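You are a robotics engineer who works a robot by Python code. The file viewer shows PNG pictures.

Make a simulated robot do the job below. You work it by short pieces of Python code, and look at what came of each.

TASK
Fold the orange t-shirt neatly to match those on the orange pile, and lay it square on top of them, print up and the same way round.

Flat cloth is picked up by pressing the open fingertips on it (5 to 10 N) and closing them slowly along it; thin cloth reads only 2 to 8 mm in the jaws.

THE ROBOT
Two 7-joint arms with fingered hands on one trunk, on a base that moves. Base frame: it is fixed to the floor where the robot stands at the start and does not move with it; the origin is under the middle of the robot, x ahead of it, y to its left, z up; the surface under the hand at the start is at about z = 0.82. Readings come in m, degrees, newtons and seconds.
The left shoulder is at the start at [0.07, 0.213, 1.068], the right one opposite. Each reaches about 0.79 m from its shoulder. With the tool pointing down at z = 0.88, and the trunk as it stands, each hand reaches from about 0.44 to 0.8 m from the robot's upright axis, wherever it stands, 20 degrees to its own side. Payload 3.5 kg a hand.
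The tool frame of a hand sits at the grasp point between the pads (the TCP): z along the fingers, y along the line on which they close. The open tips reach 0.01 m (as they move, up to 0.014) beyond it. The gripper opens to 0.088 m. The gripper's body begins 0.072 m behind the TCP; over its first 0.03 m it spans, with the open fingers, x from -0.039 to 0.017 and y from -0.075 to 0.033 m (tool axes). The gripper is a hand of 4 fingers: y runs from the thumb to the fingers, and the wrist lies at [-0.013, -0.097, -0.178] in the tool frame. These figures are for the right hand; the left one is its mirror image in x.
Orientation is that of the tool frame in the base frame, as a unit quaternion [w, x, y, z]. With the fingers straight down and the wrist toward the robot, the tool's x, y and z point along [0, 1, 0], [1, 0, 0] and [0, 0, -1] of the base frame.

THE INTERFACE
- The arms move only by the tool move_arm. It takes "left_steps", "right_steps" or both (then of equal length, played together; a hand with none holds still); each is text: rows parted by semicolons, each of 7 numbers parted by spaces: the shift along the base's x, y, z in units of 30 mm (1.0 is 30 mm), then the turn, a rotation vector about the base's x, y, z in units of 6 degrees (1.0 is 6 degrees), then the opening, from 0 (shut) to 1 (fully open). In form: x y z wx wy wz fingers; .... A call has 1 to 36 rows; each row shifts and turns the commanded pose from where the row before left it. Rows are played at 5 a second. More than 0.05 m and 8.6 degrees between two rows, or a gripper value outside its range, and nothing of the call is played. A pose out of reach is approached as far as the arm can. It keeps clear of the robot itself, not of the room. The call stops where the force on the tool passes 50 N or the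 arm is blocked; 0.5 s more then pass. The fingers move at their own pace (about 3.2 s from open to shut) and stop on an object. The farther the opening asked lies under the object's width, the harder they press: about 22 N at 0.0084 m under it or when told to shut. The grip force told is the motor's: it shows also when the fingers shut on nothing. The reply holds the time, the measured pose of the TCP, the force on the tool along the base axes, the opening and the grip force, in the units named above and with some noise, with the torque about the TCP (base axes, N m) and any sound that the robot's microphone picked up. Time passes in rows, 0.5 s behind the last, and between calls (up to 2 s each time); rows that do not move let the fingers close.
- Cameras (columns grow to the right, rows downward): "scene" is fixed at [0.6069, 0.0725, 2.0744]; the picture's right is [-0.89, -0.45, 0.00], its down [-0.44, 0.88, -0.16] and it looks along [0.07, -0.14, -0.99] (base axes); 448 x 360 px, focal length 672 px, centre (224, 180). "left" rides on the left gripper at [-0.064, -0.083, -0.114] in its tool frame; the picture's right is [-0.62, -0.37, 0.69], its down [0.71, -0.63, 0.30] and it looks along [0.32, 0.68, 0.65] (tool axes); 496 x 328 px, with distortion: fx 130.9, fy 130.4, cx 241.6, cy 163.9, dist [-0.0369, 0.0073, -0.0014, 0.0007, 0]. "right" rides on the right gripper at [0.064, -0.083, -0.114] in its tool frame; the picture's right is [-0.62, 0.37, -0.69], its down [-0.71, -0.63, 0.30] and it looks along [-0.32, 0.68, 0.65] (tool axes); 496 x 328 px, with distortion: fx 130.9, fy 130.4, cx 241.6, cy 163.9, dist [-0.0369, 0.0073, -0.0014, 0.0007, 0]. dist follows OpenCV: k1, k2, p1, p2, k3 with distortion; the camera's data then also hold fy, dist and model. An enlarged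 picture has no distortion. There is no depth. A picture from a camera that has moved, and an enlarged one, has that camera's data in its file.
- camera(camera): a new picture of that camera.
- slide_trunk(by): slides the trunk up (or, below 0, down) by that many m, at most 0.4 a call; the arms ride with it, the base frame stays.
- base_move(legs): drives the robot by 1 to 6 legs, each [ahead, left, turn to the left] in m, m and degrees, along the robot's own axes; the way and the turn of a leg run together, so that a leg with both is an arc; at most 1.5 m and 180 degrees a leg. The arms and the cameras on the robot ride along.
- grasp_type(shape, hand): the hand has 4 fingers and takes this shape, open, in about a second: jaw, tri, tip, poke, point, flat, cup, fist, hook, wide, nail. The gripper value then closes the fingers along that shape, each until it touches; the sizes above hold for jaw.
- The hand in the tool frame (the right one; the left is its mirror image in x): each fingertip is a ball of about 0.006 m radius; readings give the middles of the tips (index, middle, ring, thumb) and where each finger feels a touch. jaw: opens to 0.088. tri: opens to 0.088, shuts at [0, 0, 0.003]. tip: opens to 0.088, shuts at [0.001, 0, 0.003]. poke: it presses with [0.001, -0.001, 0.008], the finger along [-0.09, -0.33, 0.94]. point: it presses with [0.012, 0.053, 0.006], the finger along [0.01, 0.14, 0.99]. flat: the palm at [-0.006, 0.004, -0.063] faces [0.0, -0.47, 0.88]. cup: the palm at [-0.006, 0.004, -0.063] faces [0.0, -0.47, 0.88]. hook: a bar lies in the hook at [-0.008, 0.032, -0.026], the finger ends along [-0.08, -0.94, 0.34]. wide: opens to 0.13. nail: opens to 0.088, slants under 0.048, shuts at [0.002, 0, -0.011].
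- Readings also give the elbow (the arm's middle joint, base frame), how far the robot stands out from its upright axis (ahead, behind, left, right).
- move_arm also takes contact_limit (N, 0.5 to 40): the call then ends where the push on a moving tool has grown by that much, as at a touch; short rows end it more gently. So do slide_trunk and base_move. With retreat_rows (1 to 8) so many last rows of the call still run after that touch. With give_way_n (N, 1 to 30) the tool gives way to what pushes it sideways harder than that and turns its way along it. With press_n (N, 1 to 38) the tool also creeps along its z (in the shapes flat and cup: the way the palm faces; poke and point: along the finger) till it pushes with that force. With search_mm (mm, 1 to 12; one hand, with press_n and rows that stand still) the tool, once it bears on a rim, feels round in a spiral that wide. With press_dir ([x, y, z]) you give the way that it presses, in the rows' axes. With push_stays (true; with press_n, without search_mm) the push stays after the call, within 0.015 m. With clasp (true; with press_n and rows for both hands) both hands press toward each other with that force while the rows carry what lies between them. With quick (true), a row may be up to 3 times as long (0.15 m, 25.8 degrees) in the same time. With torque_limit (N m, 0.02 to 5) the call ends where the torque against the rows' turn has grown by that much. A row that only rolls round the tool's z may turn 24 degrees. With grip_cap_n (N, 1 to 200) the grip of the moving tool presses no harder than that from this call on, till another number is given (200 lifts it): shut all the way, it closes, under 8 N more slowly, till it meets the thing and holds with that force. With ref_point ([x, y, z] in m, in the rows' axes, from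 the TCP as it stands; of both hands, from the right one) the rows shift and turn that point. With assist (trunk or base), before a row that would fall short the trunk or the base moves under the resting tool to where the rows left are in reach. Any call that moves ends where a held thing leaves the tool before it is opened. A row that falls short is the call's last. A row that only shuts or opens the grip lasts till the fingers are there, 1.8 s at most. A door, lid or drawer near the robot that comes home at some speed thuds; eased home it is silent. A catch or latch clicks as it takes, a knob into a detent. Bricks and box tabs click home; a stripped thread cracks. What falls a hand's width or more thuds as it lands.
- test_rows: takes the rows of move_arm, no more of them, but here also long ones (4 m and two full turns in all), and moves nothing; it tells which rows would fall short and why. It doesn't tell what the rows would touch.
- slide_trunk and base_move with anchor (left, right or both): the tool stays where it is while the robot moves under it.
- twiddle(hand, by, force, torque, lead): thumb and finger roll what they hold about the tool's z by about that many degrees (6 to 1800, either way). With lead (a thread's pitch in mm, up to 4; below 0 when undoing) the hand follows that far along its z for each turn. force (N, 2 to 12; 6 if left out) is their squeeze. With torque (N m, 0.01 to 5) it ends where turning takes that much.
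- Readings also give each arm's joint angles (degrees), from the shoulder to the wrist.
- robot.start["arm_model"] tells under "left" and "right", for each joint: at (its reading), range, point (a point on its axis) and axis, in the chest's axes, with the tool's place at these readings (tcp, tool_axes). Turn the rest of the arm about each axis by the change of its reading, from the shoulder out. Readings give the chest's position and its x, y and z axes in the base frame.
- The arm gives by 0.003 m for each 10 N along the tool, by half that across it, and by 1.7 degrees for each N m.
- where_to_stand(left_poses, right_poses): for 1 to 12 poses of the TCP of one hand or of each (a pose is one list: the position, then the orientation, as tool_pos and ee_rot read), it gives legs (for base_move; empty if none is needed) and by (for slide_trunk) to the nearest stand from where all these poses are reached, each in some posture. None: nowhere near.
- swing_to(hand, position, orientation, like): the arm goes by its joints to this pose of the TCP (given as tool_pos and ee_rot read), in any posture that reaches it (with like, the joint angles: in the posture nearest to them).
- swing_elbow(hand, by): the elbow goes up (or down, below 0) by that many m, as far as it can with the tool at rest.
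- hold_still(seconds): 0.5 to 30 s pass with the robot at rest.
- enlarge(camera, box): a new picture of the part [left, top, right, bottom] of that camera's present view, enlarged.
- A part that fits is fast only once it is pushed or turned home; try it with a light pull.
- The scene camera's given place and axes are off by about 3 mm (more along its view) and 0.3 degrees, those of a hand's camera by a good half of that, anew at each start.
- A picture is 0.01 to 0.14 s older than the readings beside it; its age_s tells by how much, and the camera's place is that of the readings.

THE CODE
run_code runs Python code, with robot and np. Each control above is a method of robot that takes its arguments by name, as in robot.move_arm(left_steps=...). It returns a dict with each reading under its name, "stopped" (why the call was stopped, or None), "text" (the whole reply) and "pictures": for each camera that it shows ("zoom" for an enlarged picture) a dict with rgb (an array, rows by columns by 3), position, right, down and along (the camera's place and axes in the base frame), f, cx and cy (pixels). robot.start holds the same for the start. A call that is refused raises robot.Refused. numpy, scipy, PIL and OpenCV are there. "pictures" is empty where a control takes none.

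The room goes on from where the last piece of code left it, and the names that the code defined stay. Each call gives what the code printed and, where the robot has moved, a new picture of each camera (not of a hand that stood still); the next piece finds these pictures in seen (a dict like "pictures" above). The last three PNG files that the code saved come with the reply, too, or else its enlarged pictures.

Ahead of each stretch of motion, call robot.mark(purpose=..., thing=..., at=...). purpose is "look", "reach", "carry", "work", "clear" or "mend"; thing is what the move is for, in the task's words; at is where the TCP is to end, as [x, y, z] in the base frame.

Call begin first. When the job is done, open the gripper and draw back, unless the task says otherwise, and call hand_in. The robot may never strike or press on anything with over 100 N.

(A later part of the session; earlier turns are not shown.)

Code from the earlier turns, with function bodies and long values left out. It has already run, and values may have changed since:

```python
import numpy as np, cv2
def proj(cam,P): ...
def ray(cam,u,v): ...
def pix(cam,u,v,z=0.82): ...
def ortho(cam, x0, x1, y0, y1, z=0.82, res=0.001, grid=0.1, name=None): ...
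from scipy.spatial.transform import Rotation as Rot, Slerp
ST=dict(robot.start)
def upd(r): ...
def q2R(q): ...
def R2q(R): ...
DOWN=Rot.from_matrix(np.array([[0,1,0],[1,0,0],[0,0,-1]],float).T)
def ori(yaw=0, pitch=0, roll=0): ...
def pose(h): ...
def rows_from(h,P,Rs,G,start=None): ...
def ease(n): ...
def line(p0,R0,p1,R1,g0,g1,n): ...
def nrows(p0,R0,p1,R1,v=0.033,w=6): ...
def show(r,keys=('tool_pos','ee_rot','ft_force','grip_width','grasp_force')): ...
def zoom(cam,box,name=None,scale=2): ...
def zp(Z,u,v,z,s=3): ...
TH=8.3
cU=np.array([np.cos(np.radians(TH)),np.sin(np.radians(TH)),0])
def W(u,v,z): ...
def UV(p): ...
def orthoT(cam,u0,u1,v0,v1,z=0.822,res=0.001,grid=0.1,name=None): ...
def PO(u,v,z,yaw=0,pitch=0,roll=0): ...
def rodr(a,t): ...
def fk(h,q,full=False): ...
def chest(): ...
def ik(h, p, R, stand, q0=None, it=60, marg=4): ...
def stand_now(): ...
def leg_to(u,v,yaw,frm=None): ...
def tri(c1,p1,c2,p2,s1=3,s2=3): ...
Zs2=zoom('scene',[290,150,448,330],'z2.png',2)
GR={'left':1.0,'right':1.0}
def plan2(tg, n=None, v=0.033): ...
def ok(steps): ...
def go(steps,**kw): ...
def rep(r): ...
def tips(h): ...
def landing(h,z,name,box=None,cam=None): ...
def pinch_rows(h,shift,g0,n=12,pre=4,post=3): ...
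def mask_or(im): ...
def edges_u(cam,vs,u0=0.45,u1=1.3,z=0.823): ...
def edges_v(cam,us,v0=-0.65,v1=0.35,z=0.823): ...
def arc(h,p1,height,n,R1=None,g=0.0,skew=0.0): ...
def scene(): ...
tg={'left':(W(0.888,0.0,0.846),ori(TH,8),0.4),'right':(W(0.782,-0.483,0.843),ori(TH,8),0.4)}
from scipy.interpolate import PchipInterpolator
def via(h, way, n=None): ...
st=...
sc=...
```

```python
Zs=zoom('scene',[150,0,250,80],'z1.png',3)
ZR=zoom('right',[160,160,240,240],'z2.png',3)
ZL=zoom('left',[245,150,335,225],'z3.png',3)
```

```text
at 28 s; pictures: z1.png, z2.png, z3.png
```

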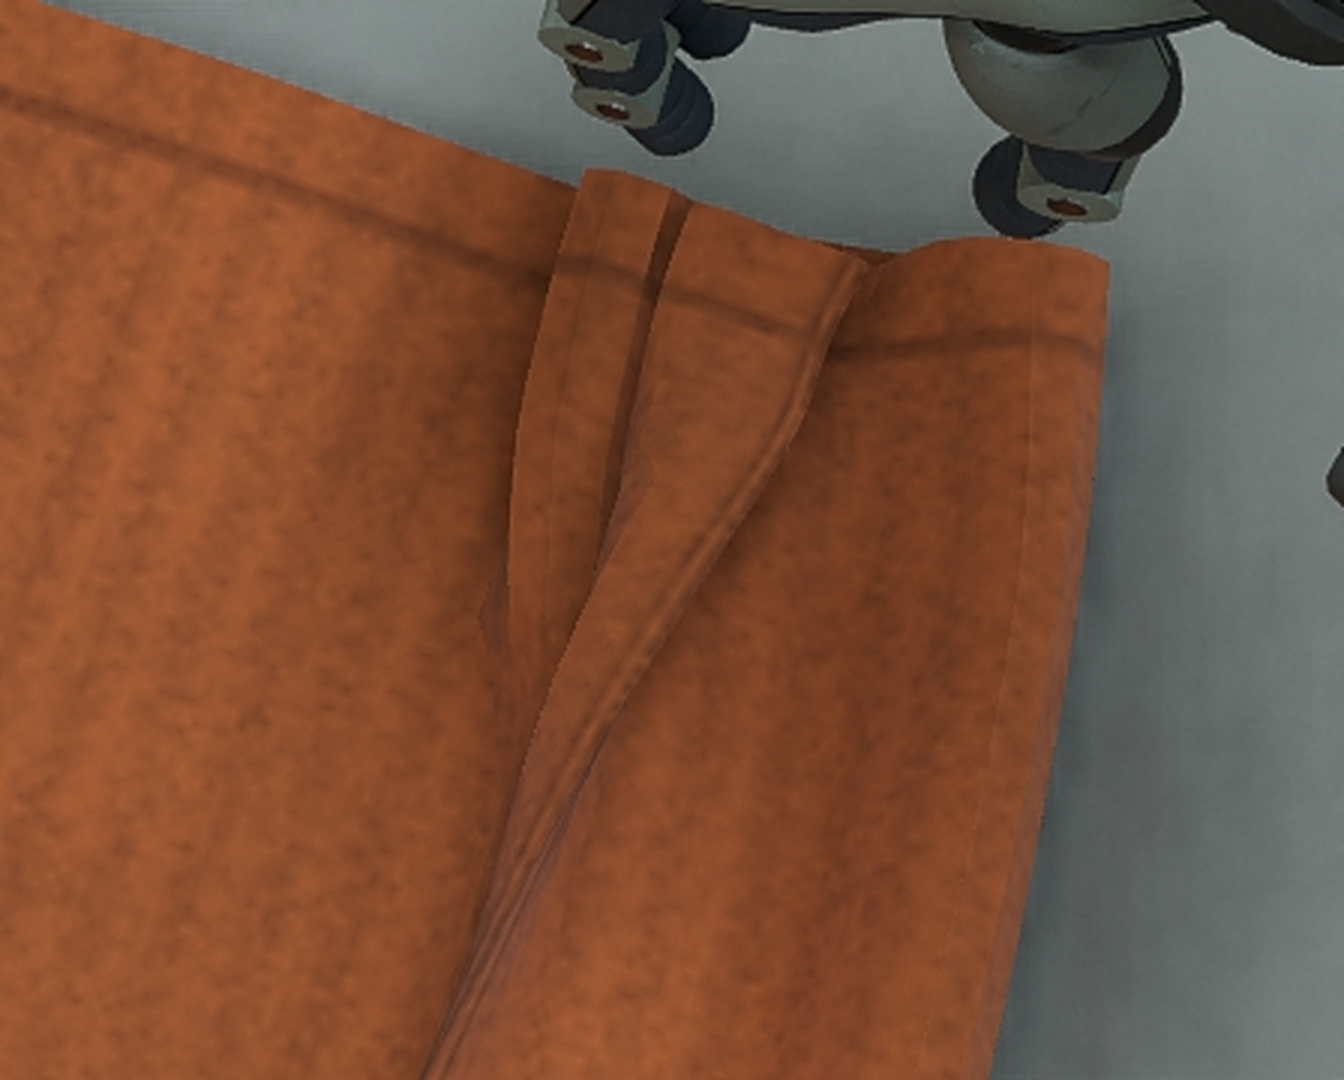

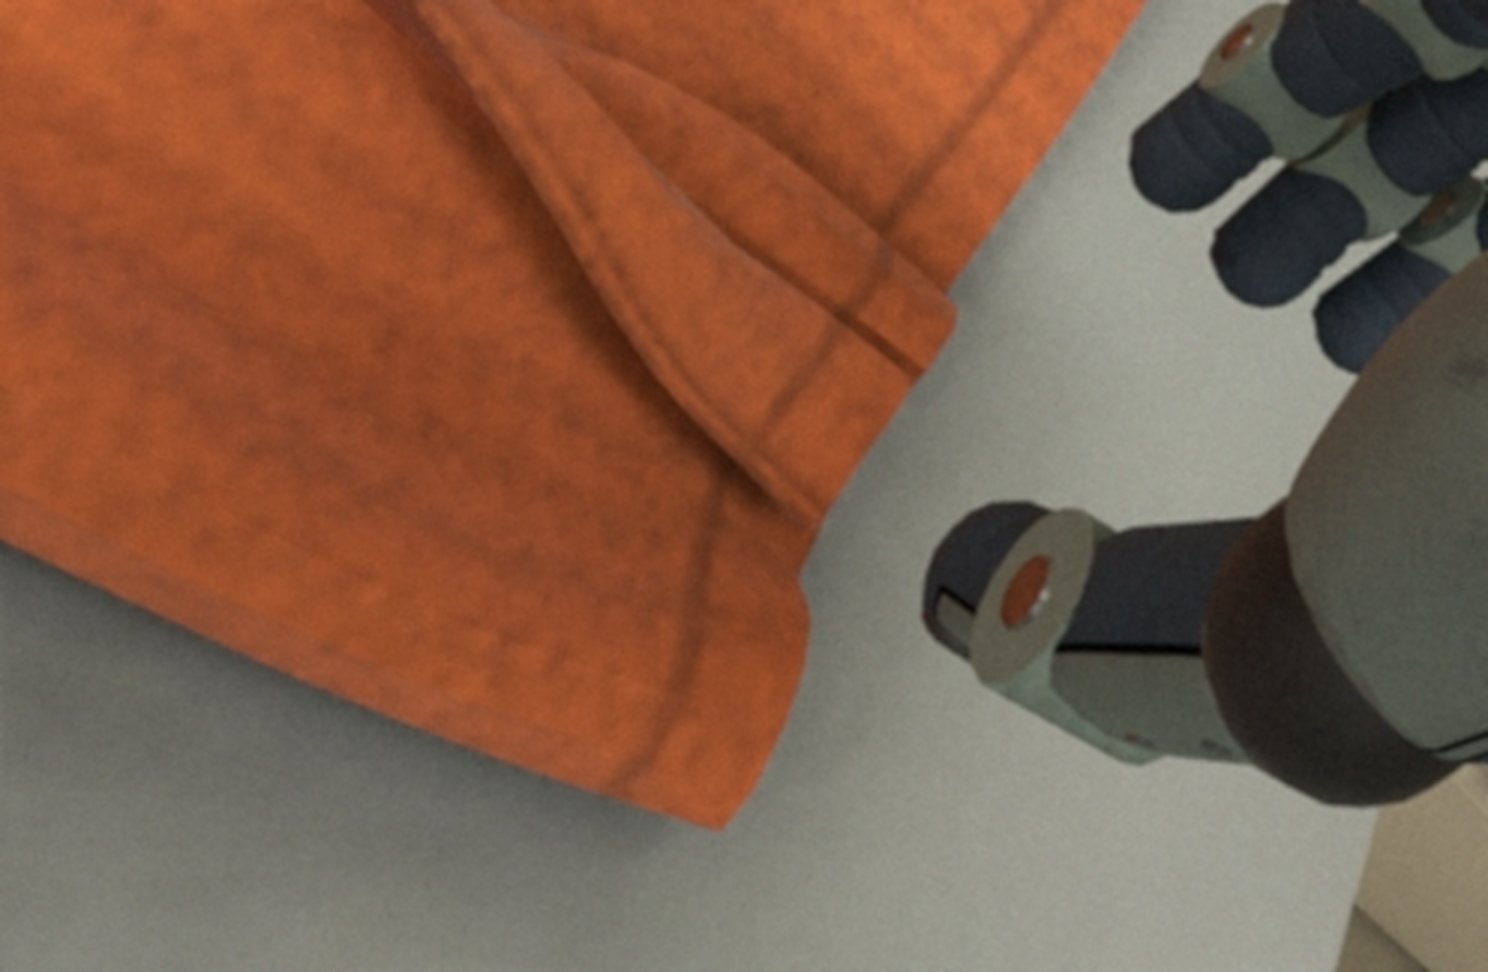

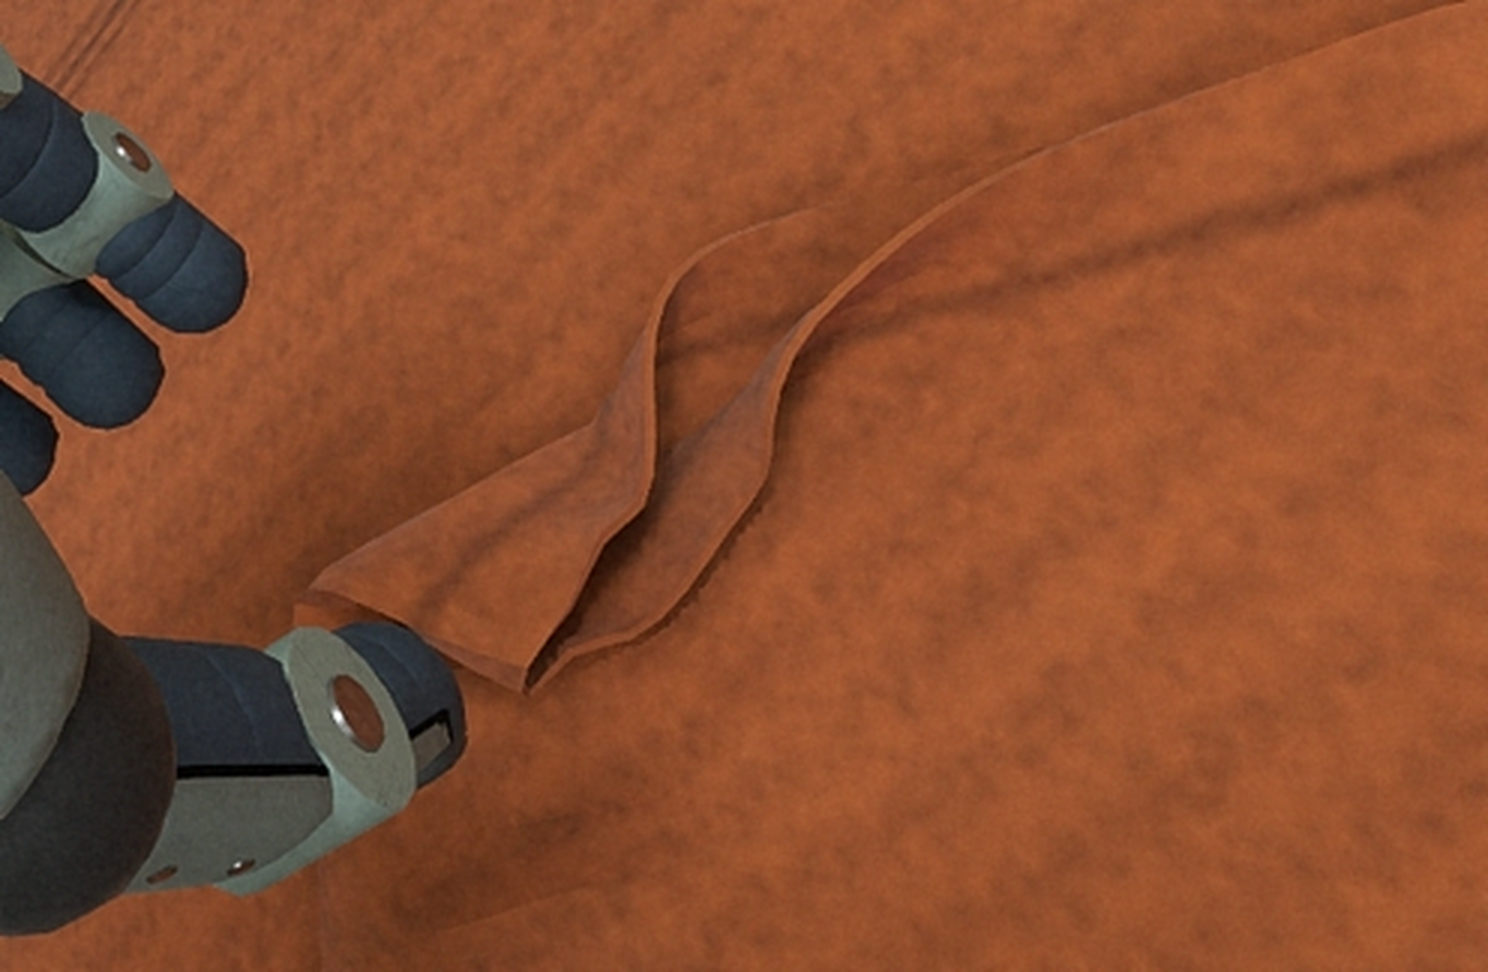

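```python
for n,p,z in [('tip',(528,692),.832),('foldend',(300,605),.830),('stand low',(780,400),.838),('stand up',(655,400),.840),('flat',(1050,145),.829),('lowply',(660,620),.832),('fold mid',(590,430),.835)]:
    print(n,UV(zp(ZL,*p,z)).round(4))
for n,p,z in [('crease',(1108,262),.83),('hump',(980,240),.84),('ear',(865,262),.838),('earfold',(692,205),.838),('pleat',(585,170),.832),('stand',(560,820),.835),('crease2',(1075,620),.83)]:
    print(n,UV(zp(Zs,*p,z)).round(4))
print(UV(tips('left')[3]),UV(tips('right')[3]),ST['left_fingertips'],ST['right_fingertips'])
```

```text
tip [0.8813 0.0244 0.832 ]
foldend [0.9177 0.0514 0.83  ]
stand low [ 0.8853 -0.0278  0.838 ]
stand up [ 0.8958 -0.0159  0.84  ]
flat [ 0.8918 -0.0708  0.829 ]
lowply [0.877  0.0033 0.832 ]
fold mid [ 0.9023 -0.0049  0.835 ]
crease [ 0.7592 -0.5165  0.83  ]
hump [ 0.7766 -0.5099  0.84  ]
ear [ 0.7916 -0.5023  0.838 ]
earfold [ 0.8181 -0.5027  0.838 ]
pleat [ 0.8356 -0.5053  0.832 ]
stand [ 0.8069 -0.4098  0.835 ]
crease2 [ 0.7467 -0.4632  0.83  ]
[0.8465 0.0004 0.9161] [ 0.7663 -0.4832  0.9149] [[-0.0051, 0.0243, 0.0028], [0.009, 0.0228, 0.0033], [0.0228, 0.0246, 0.0], [0.0001, -0.0237, 0.0026]] [[0.0052, 0.0239, 0.0037], [-0.009, 0.0235, 0.003], [-0.0225, 0.0236, 0.0005], [-0.0004, -0.024, 0.0033]]
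at 28 s; pictures: none, as the robot has not moved
```

```python
st={'left_steps':via('left',[(4,(0.888,-0.045,0.872),(0,28),0.4),(7,(0.891,-0.045,0.8515),(0,30),0.4),(11,(0.916,-0.012,0.8515),(0,30),0.4),(14,(0.936,0.02,0.8525),(0,30),0.4),(16,(0.945,0.036,0.862),(0,30),0.4),(19,(0.925,0.03,0.90),(0,24),0.4),(23,(0.87,0.01,0.92),(0,4),0.4)]),
    'right_steps':via('right',[(4,(0.799,-0.485,0.868),(0,23),0.4),(8,(0.7985,-0.485,0.8435),(0,25),0.4),(9,(0.798,-0.485,0.8435),(0,25),0.4),(16,(0.756,-0.485,0.8435),(0,25),0.4),(17,(0.756,-0.485,0.846),(0,25),0.4),(20,(0.76,-0.485,0.89),(0,20),0.4),(23,(0.785,-0.485,0.92),(0,4),0.4)])}
if ok(st):
    robot.mark(purpose='mend',thing='the pleat at the hem and the curled cuff of the orange t-shirt',at=W(0.756,-0.485,0.8435).tolist())
    r=go(st)
    sc=scene(); orthoT(sc,0.42,1.25,-0.65,0.3,name='o_s.png')
    edges_u(sc,[-0.5,-0.44,-0.3,-0.2,-0.13,0.1,0.14],z=0.826)
    ZL=zoom('left',[185,60,400,270],'z1.png'); Zs=zoom('scene',[150,0,280,100],'z2.png',2)
```

```text
t 33.6 stopped: None
  left [0.8708 0.009  0.9197] yaw/roll/pitch [ 0.1 -0.   3.7] F [0.4, 0.1, -0.3] w 0.0343 gf 0.1
  right [ 0.7848 -0.4845  0.92  ] yaw/roll/pitch [-0.  -0.2  3.8] F [0.2, -0.1, 0.2] w 0.0343 gf 0.1
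   ["left joints allow a turn about the tool's z of: [40.0, -50.0]", "right joints allow a turn about the tool's z of: [80.0, -110.0]"]
v=-0.500 [(0.713, 'in')]
v=-0.440 [(0.7135, 'in'), (1.1085, 'out')]
v=-0.300 [(0.721, 'in'), (1.1085, 'out')]
v=-0.200 [(0.7245, 'in'), (1.108, 'out')]
v=-0.130 [(0.724, 'in')]
v=0.100 [(0.7225, 'in')]
v=0.140 [(0.7225, 'in')]
at 34 s; pictures: scene, right, left, o_s.png, z1.png, z2.png
```

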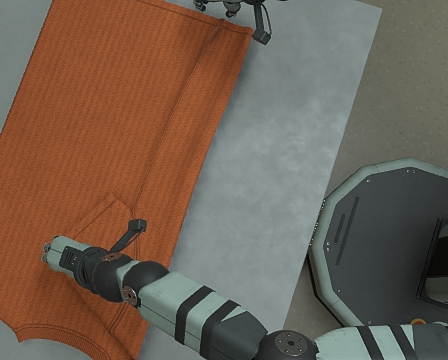

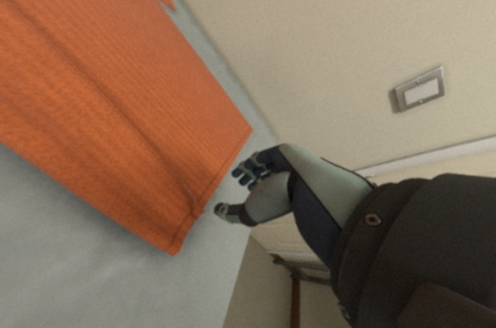

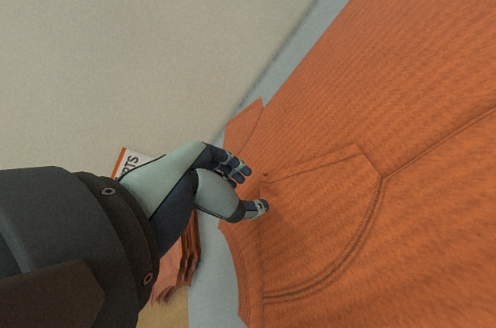

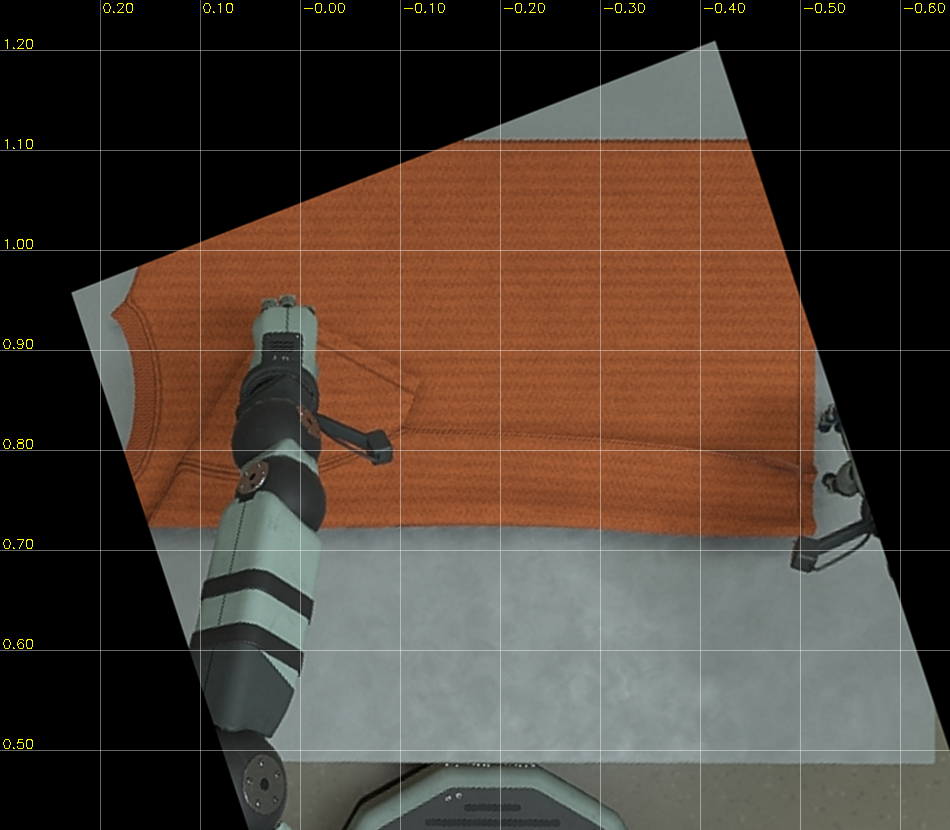

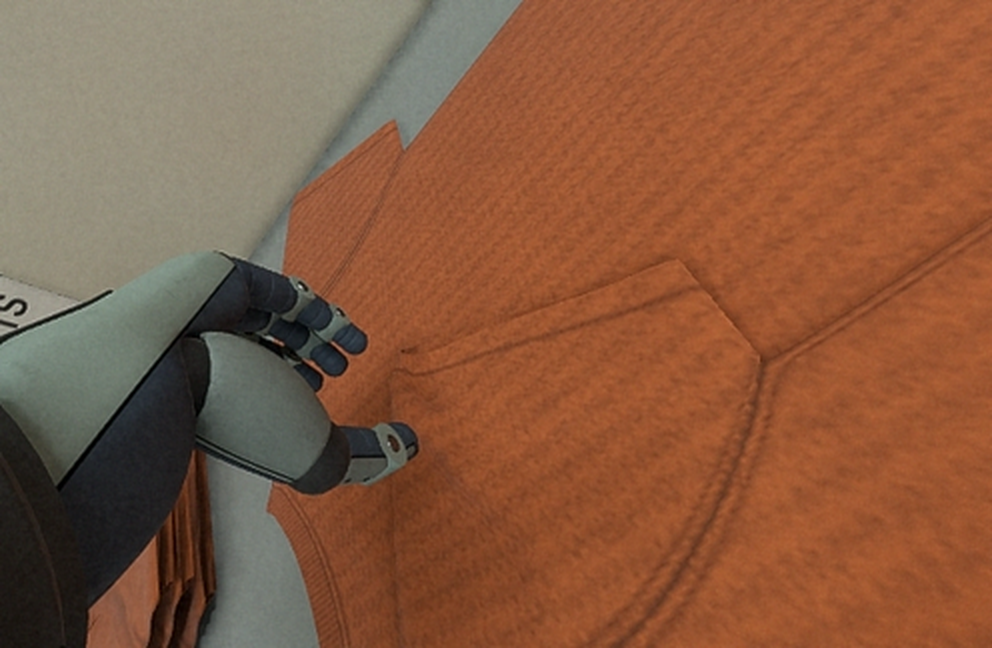

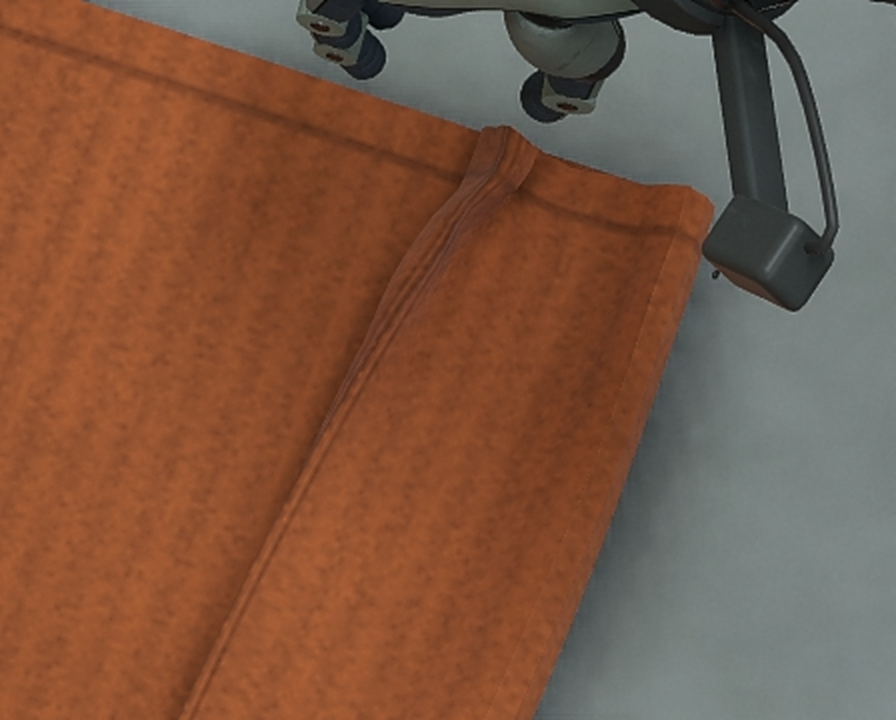

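```python
robot.mark(purpose='reach',thing='the far side of the orange t-shirt',at=W(1.2,0.0,0.87).tolist())
r=upd(robot.slide_trunk(by=0.04)); 
r=upd(robot.base_move(legs=[leg_to(0.34,-0.24,0)])); rep(r); print(stand_now())
Zs=zoom('scene',[280,110,448,330],'z2.png',2)
```

```text
t 37.0 stopped: None
  left [1.0459 0.0338 0.9586] yaw/roll/pitch [ 0.1 -0.   3.5] F [0.4, 0.4, -0.2] w 0.0343 gf 0.1
  right [ 0.9598 -0.4595  0.9589] yaw/roll/pitch [ 0.1 -0.2  3.6] F [0.3, 0.1, 0.2] w 0.0343 gf 0.1
(np.float64(0.33848452298741993), np.float64(-0.24149177563217097), 0.0, 1.2069)
at 37 s; pictures: scene, right, left, z2.png
```

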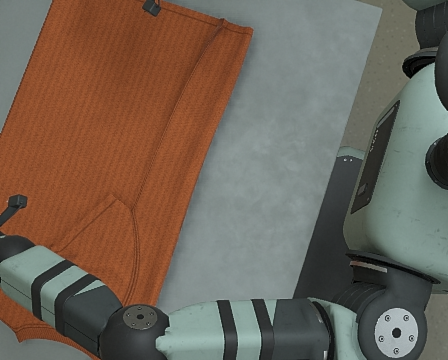

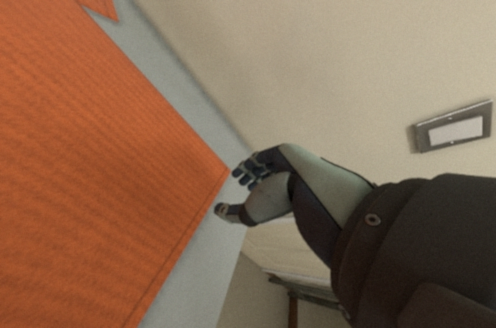

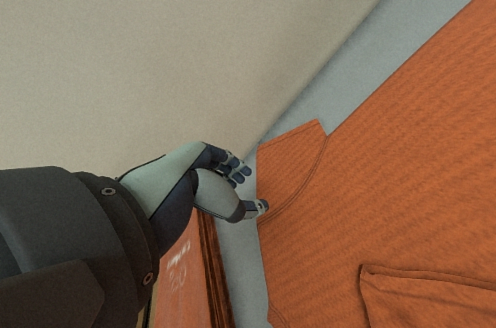

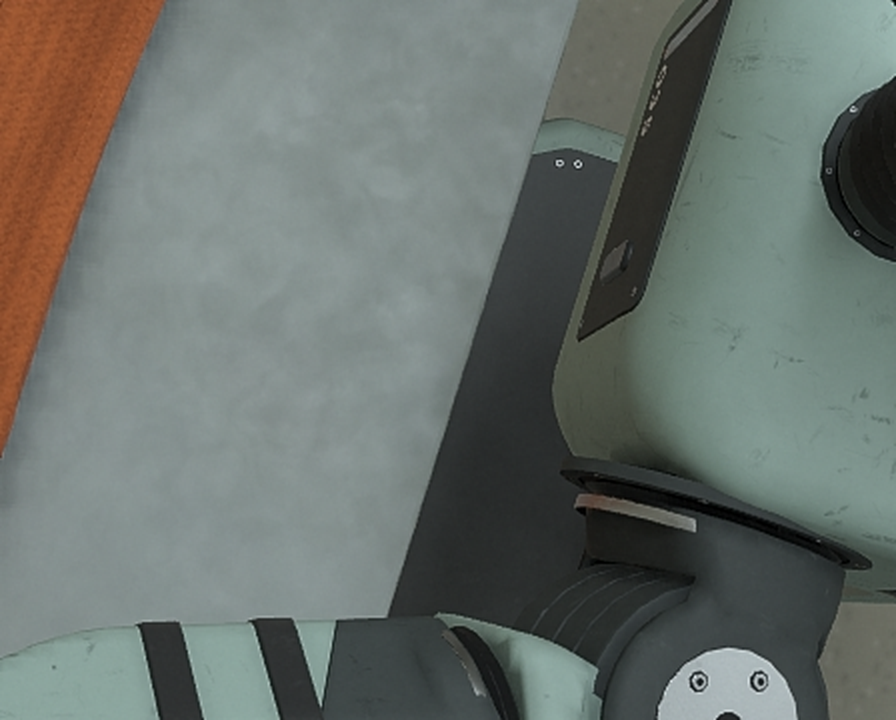

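```python
for d in(0.1,0.15,0.2,0.25,0.3,0.35,0.4):
    a=UV(zp(Zs2,832,410,1.0676-d,2))-[0.1668,-0.2644,0]; b=UV(zp(Zs,553,385,1.2069-d,2))-[0.3385,-0.2415,0]
    print(d,a.round(3),b.round(3))
L2=seen['left']; R2=seen['right']
orthoT(L2,0.85,1.3,-0.2,0.4,z=0.823,res=0.0006,grid=0.05,name='o_l.png')
orthoT(R2,0.85,1.3,-0.65,-0.05,z=0.823,res=0.0006,grid=0.05,name='o_r.png')
ZL=zoom('left',[330,230,440,328],'z1.png',2)
```

```text
0.1 [0.14  0.084 0.968] [0.137 0.087 1.107]
0.15 [0.126 0.076 0.918] [0.13  0.08  1.057]
0.2 [0.112 0.069 0.868] [0.124 0.073 1.007]
0.25 [0.098 0.061 0.818] [0.117 0.066 0.957]
0.3 [0.085 0.054 0.768] [0.11  0.059 0.907]
0.35 [0.071 0.046 0.718] [0.103 0.051 0.857]
0.4 [0.057 0.039 0.668] [0.096 0.044 0.807]
at 37 s; pictures: o_l.png, o_r.png, z1.png
```

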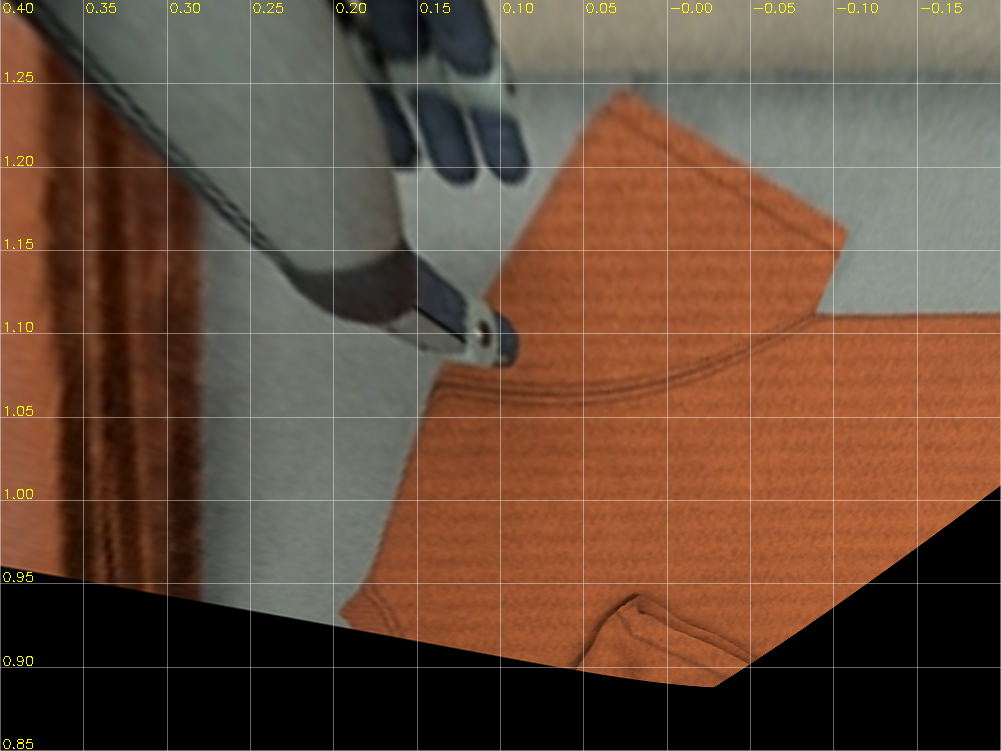

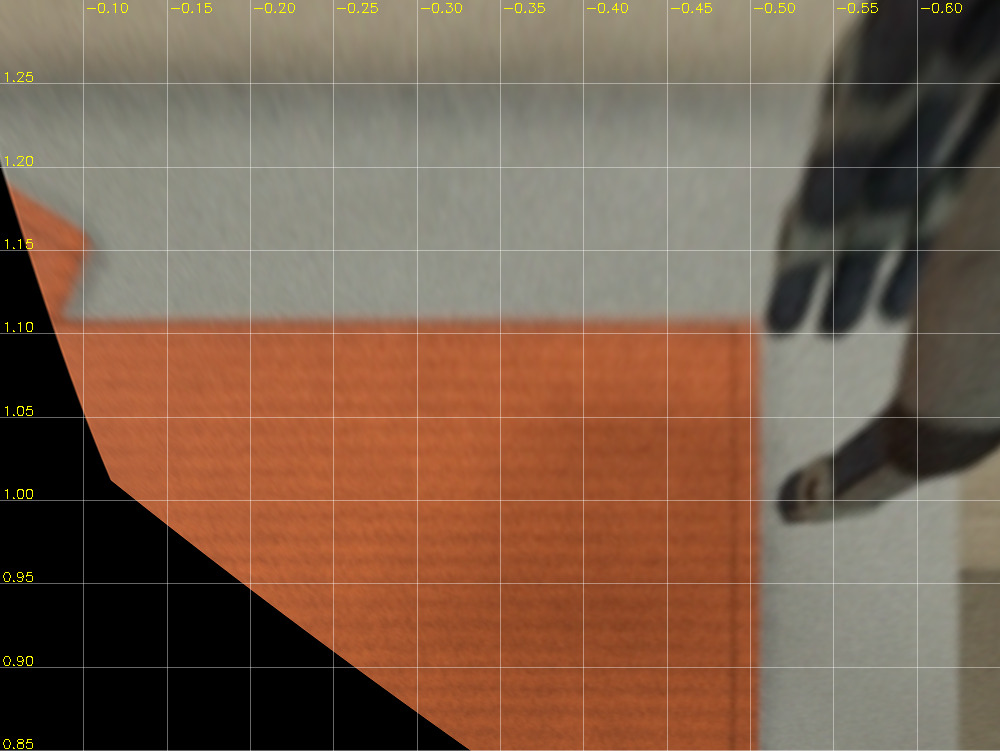

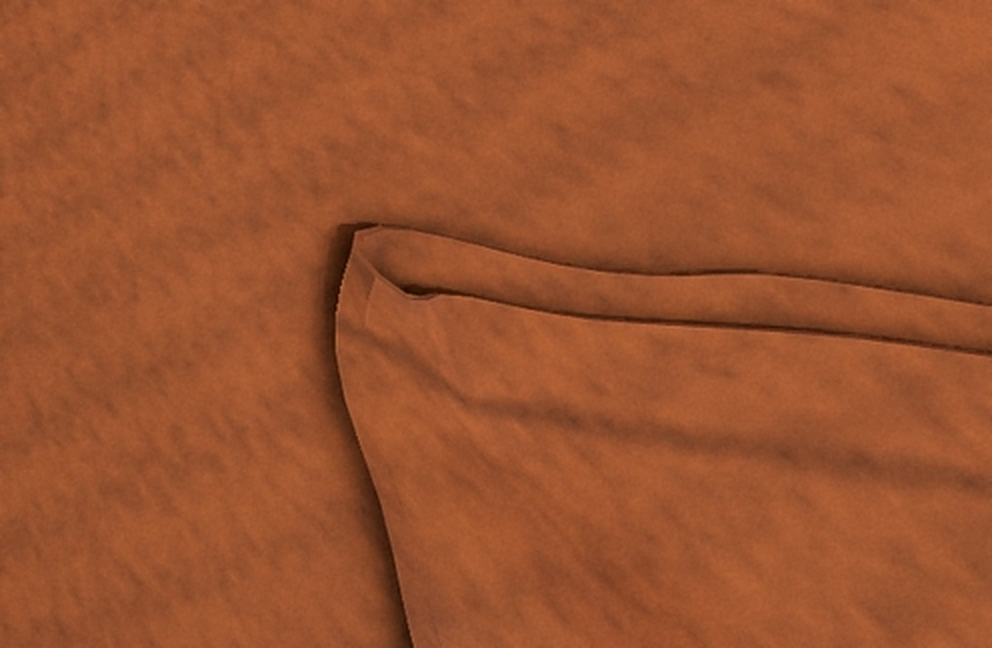

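```python
# front of the left hand in the earlier scene pictures (TCP u=0.5316 at g=0.45; u=0.5518 shut)
for z in(0.88,0.90,0.93):
    print(z,UV(pix(sc,235,314,z))[0]-0.5316,UV(pix(sc,232,313,z-0.03))[0]-0.5346,UV(pix(sc,231,308,z-0.03))[0]-0.5518)
for u0,yaw in((0.46,0),(0.475,0),(0.45,-8),(0.43,-12)):
    s=(u0,-0.24,yaw,1.207)
    print(u0,yaw,[round(ik('left',W(*p),ori(TH,pt),s,marg=2)[1],4) for p,pt in(((1.19,-0.01,.83),2),((1.0,-0.01,.95),10),((0.84,-0.01,.85),10),((0.83,-0.01,.85),20),((0.83,-0.01,.85),30))],
      [round(ik('right',W(*p),ori(TH,pt),s,marg=2)[1],4) for p,pt in(((1.08,-0.48,.83),2),((0.93,-0.48,.85),30))])
Zw=zoom('left',[230,90,340,190],'z1.png',2)
```

```text
0.88 0.04834089120123097 0.05020244288044495 0.037443380888733224
0.9 0.04886112118712005 0.050630515129352016 0.03779891249719114
0.93 0.04964146616595366 0.05127262350271233 0.03833220990987807
0.46 0 [np.float64(0.0041), np.float64(0.0001), np.float64(0.0001), np.float64(0.0001), np.float64(0.0002)] [np.float64(0.0), np.float64(0.0001)]
0.475 0 [np.float64(0.0001), np.float64(0.0002), np.float64(0.0002), np.float64(0.0002), np.float64(0.0)] [np.float64(0.0), np.float64(0.0002)]
0.45 -8 [np.float64(0.0001), np.float64(0.0), np.float64(0.0002), np.float64(0.0002), np.float64(0.0002)] [np.float64(0.0), np.float64(0.0002)]
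0.43 -12 [np.float64(0.0001), np.float64(0.0), np.float64(0.0001), np.float64(0.0001), np.float64(0.0)] [np.float64(0.0), np.float64(0.0001)]
at 37 s; pictures: z1.png
```

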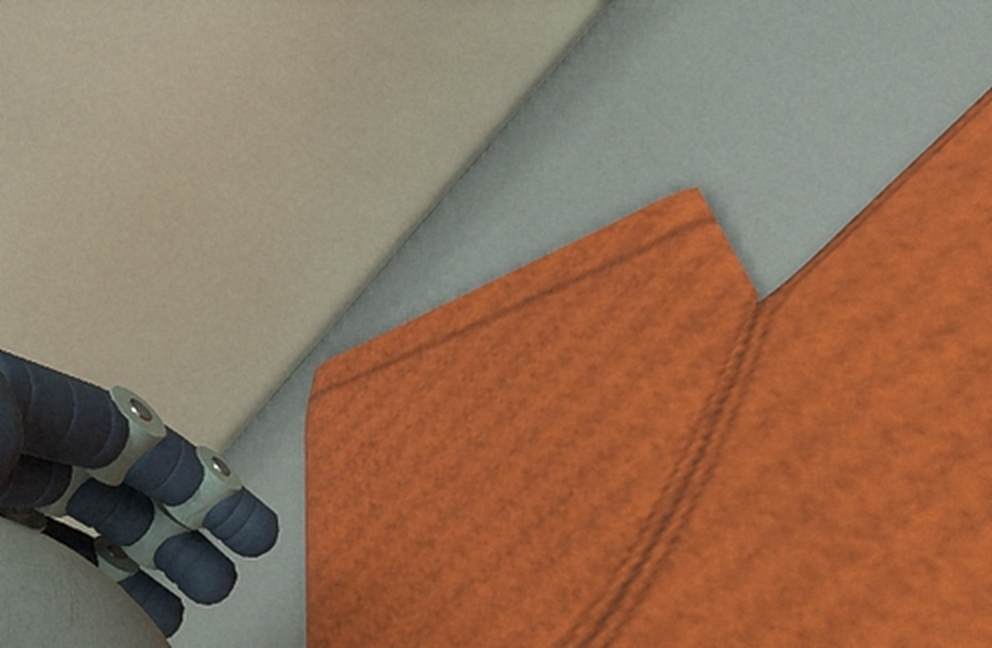

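```python
r=upd(robot.base_move(legs=[leg_to(0.472,-0.24,0)])); rep(r); print(stand_now())
if r['stopped'] is None:
    tg={'left':(W(1.186,-0.012,0.85),ori(TH,2),0.38),'right':(W(1.078,-0.480,0.85),ori(TH,2),0.38)}
    st=plan2(tg,n=6)
    if ok(st):
        r=go(st)
        ZL=landing('left',0.822,'z1.png'); ZR=landing('right',0.822,'z2.png')
```

```text
t 39.1 stopped: None
  left [1.1767 0.0338 0.9595] yaw/roll/pitch [0.1 0.1 3.6] F [0.6, 0.3, -0.1] w 0.0343 gf 0.0
  right [ 1.0899 -0.4584  0.9596] yaw/roll/pitch [-0.  -0.   3.8] F [0.4, 0.2, 0.5] w 0.0343 gf 0.1
(np.float64(0.46933781572708216), np.float64(-0.24299702617219715), -0.10000000000000142, 1.207)
t 41.2 stopped: None
  left [ 1.1854 -0.0124  0.8506] yaw/roll/pitch [-0.   0.1  2. ] F [0.3, 0.2, -0.4] w 0.0338 gf 0.1
  right [ 1.0777 -0.4799  0.8497] yaw/roll/pitch [-0.  -0.2  2. ] F [0.1, 0.0, 0.2] w 0.0329 gf 0.0
   ["left joints allow a turn about the tool's z of: [30.0, -30.0]", "right joints allow a turn about the tool's z of: [70.0, -90.0]"]
at 41 s; pictures: scene, right, left, z1.png, z2.png
```

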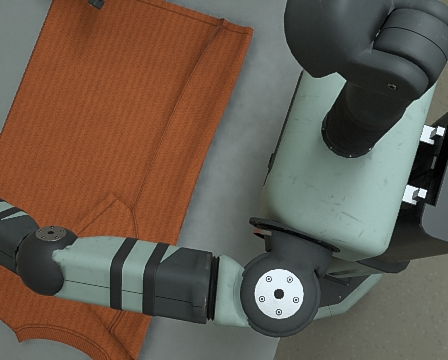

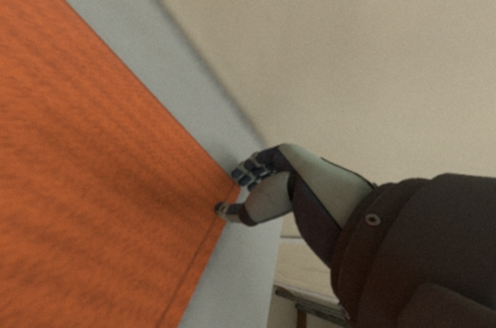

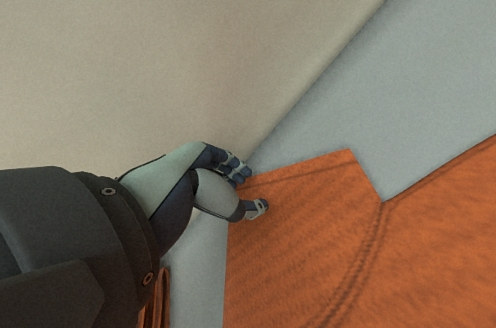

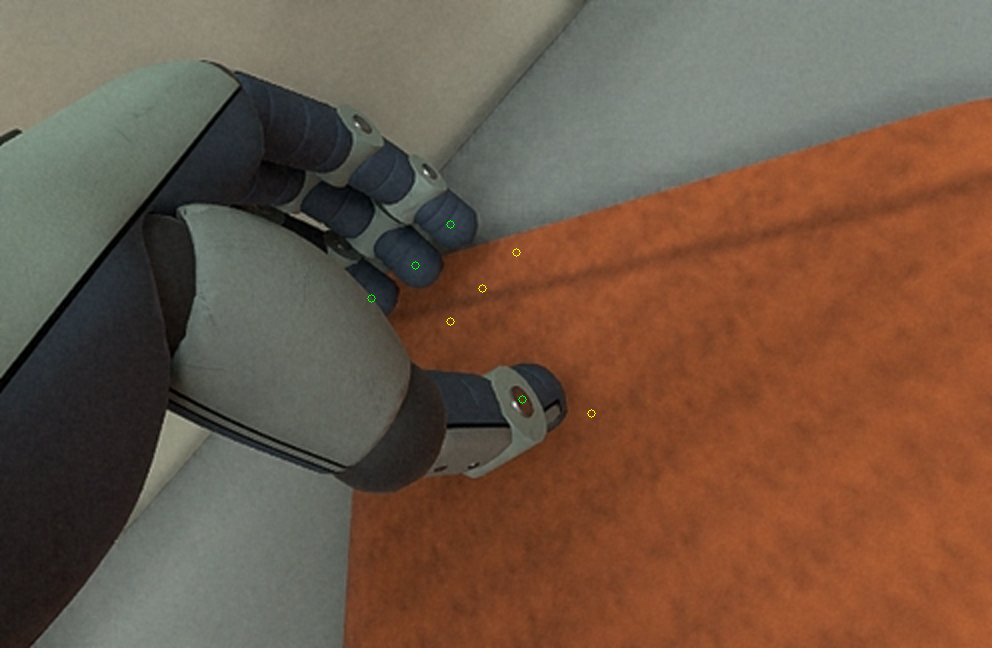

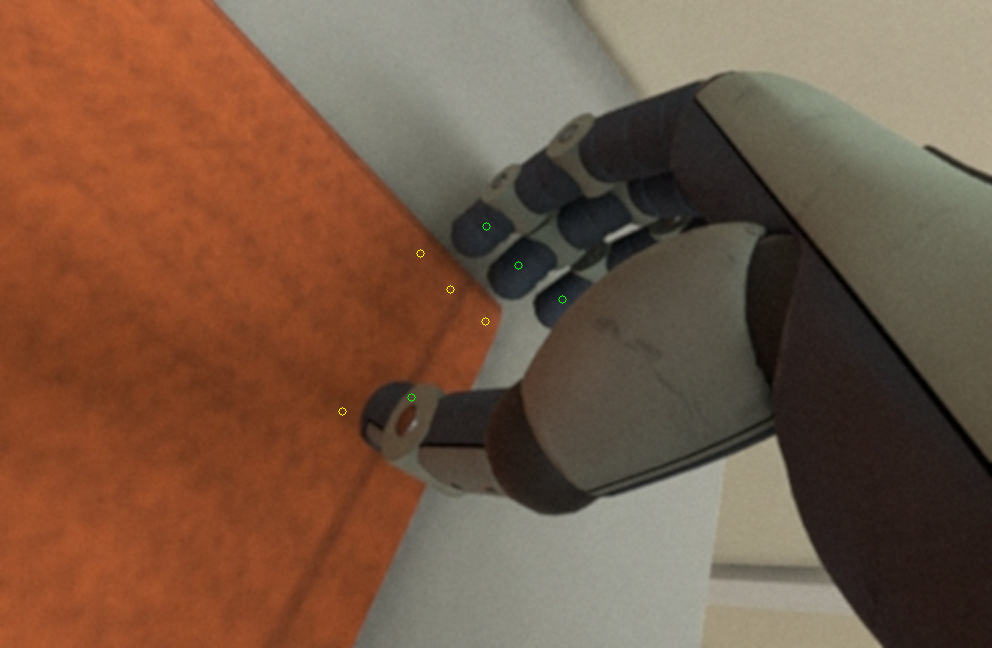

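```python
tg={'left':(W(1.186,-0.012,0.826),ori(TH,2),0.38),'right':(W(1.078,-0.480,0.827),ori(TH,2),0.38)}
r=go(plan2(tg,n=5),contact_limit=3)
robot.mark(purpose='work',thing='pinch the far sleeve and hem corner of the orange t-shirt',at=W(1.166,-0.012,0.83).tolist())
st={h+'_steps':pinch_rows(h,-0.019*cU,0.38,n=10) for h in('left','right')}
r=go(st,press_n=7); print(ST['left_fingertips'],ST['right_fingertips'])
ZL=landing('left',0.822,'z1.png'); ZR=landing('right',0.822,'z2.png')
sc=scene(); edges_u(sc,[-0.5,-0.44,-0.3,-0.2,-0.13,0.14],z=0.826)
```

```text
t 42.9 stopped: stopped in row 5 (right hand): the force on the tool changed by as much as was asked; the commanded pose now lies on the row's line, as far along as the tool got
  left [ 1.1862 -0.0112  0.8333] yaw/roll/pitch [-0.   0.1  2. ] F [0.0, 0.4, -0.2] w 0.0336 gf 0.1
  right [ 1.0783 -0.4802  0.8335] yaw/roll/pitch [-0.  -0.2  1.9] F [0.3, 0.3, 1.3] w 0.0326 gf 0.0
   ["left joints allow a turn about the tool's z of: [20.0, -30.0]", "right joints allow a turn about the tool's z of: [70.0, -90.0]", "stopped in row 5 (right hand): the force on the tool changed by as much as was asked; the commanded pose now lies on the row's line, as far along as the tool got"]
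t 46.8 stopped: None
  left [ 1.1678 -0.0111  0.8315] yaw/roll/pitch [ 0.1 -0.   2.6] F [0.7, 1.1, 8.1] w 0.0024 gf 21.7
  right [ 1.0605 -0.4803  0.8317] yaw/roll/pitch [-0.   0.2  2.5] F [0.7, -0.2, 7.0] w 0.0026 gf 21.7
   ["left joints allow a turn about the tool's z of: [30.0, -40.0]", "right joints allow a turn about the tool's z of: [80.0, -100.0]"]
[[-0.0064, 0.0077, 0.0051], [0.01, 0.0017, 0.0011], [0.0227, 0.0026, 0.0005], [0.0, 0.0004, -0.0013]] [[0.0087, 0.0066, 0.0032], [-0.0089, 0.0063, 0.0031], [-0.0227, 0.0017, -0.0002], [0.0005, -0.0024, 0.0001]]
v=-0.500 [(0.7305, 'in')]
v=-0.440 [(0.7285, 'in'), (1.084, 'out')]
v=-0.300 [(0.7295, 'in'), (1.099, 'out')]
v=-0.200 [(0.7305, 'in'), (1.109, 'out')]
v=-0.130 [(0.731, 'in')]
v=0.140 [(0.733, 'in')]
at 48 s; pictures: scene, right, left, z1.png, z2.png
```

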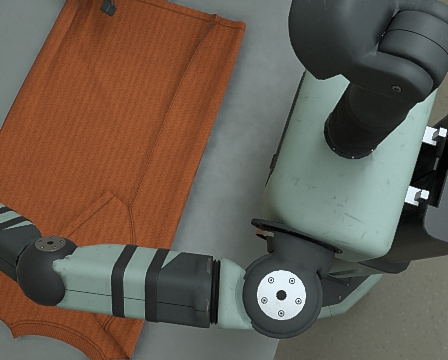

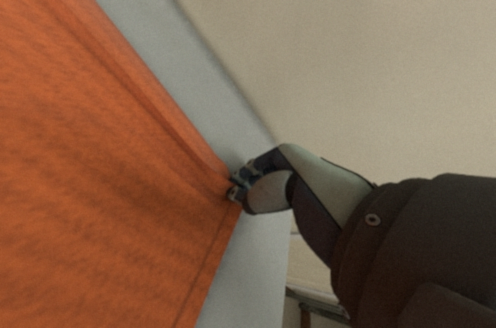

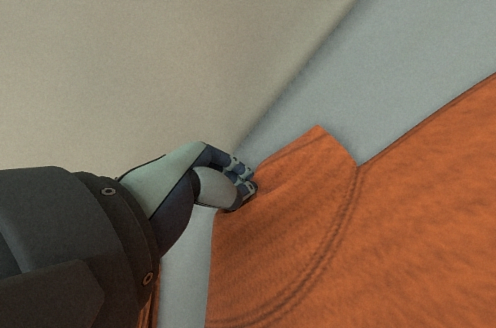

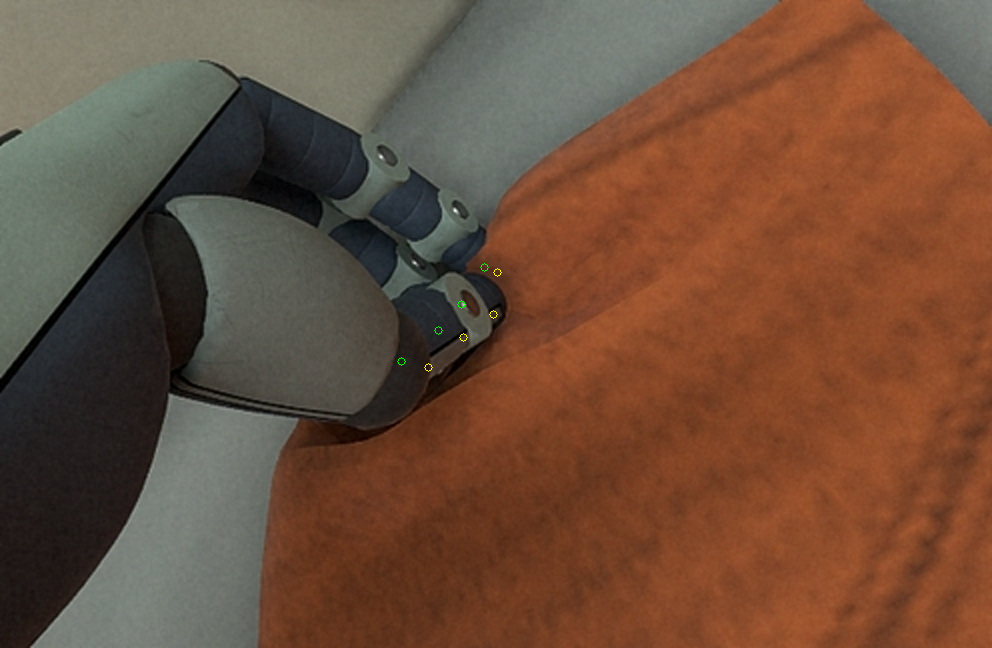

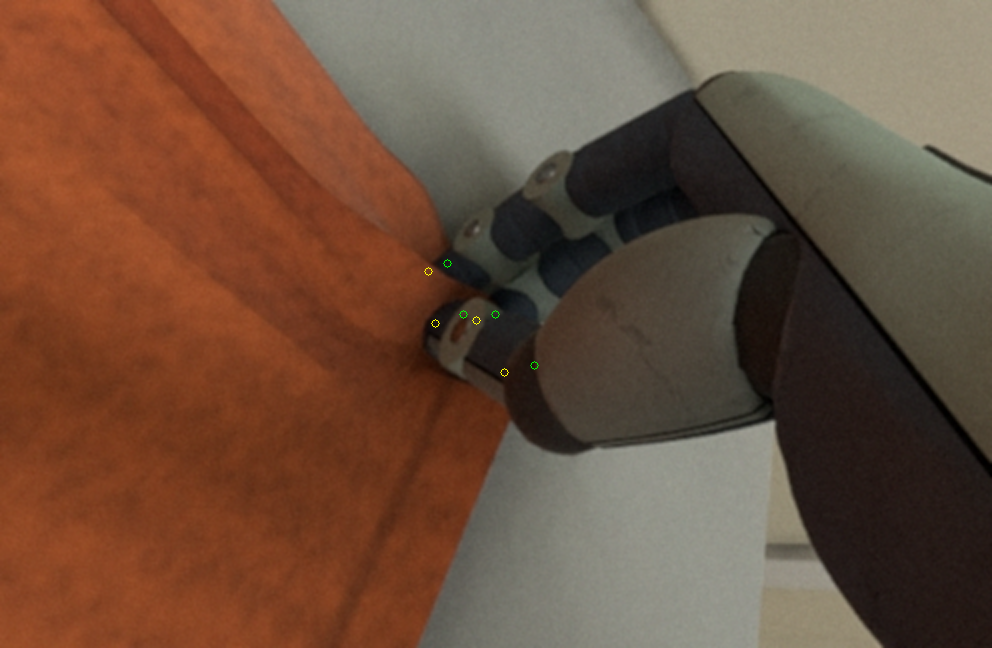

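```python
ZL=zoom('left',[222,160,290,215],'z1.png',2); ZR=zoom('right',[200,160,268,215],'z2.png',2)
orthoT(sc,0.42,1.25,-0.65,0.3,name='o_s.png'); print(r['text'])
```

```text
time: 46.8
left_tool_pos: [1.1572, 0.1576, 0.8315]
left_ee_rot: [0.015, 0.653, 0.757, 0.017]
left_ft_force: [0.7, 1.1, 8.1]
left_mean force: [1.71, 0.54, 7.8]
left_wrist_torque: [-0.05, -0.05, -0.01]
left_grip_width: 0.0024
left_grasp_force: 21.7
left_shape: jaw
left_fingertips: [[-0.0064, 0.0077, 0.0051], [0.01, 0.0017, 0.0011], [0.0227, 0.0026, 0.0005], [0.0, 0.0004, -0.0013]]
left_joint angles: [89.9, 15.8, 34.3, 48.6, 16.8, -1.2, -34.1]
left_elbow: [0.8159, 0.1541, 1.183]
right_tool_pos: [1.1187, -0.3222, 0.8317]
right_ee_rot: [0.013, 0.654, 0.756, 0.018]
right_ft_force: [0.7, -0.2, 7.0]
right_mean force: [0.93, 0.29, 7.55]
right_wrist_torque: [0.0, 0.0, -0.04]
right_grip_width: 0.0026
right_grasp_force: 21.7
right_shape: jaw
right_fingertips: [[0.0087, 0.0066, 0.0032], [-0.0089, 0.0063, 0.0031], [-0.0227, 0.0017, -0.0002], [0.0005, -0.0024, 0.0001]]
right_joint angles: [100.6, 32.1, 35.0, 88.2, 18.2, 22.4, -36.1]
right_elbow: [0.8771, -0.477, 1.2309]
left joints allow a turn about the tool's z of: [30.0, -40.0]
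right joints allow a turn about the tool's z of: [80.0, -100.0]
trunk travel left (down, up): [-0.77, 0.07]
robot x, y, heading: [0.4994, -0.1728, 8.2]
stands out: [0.73, 0.26, 0.35, 0.43]
chest position: [0.5031, -0.1711, 1.2071]
chest axes: [[0.9898, 0.1426, -0.0021], [-0.1426, 0.9898, -0.0001], [0.0021, 0.0004, 1.0]]
at 48 s; pictures: z1.png, z2.png, o_s.png
```

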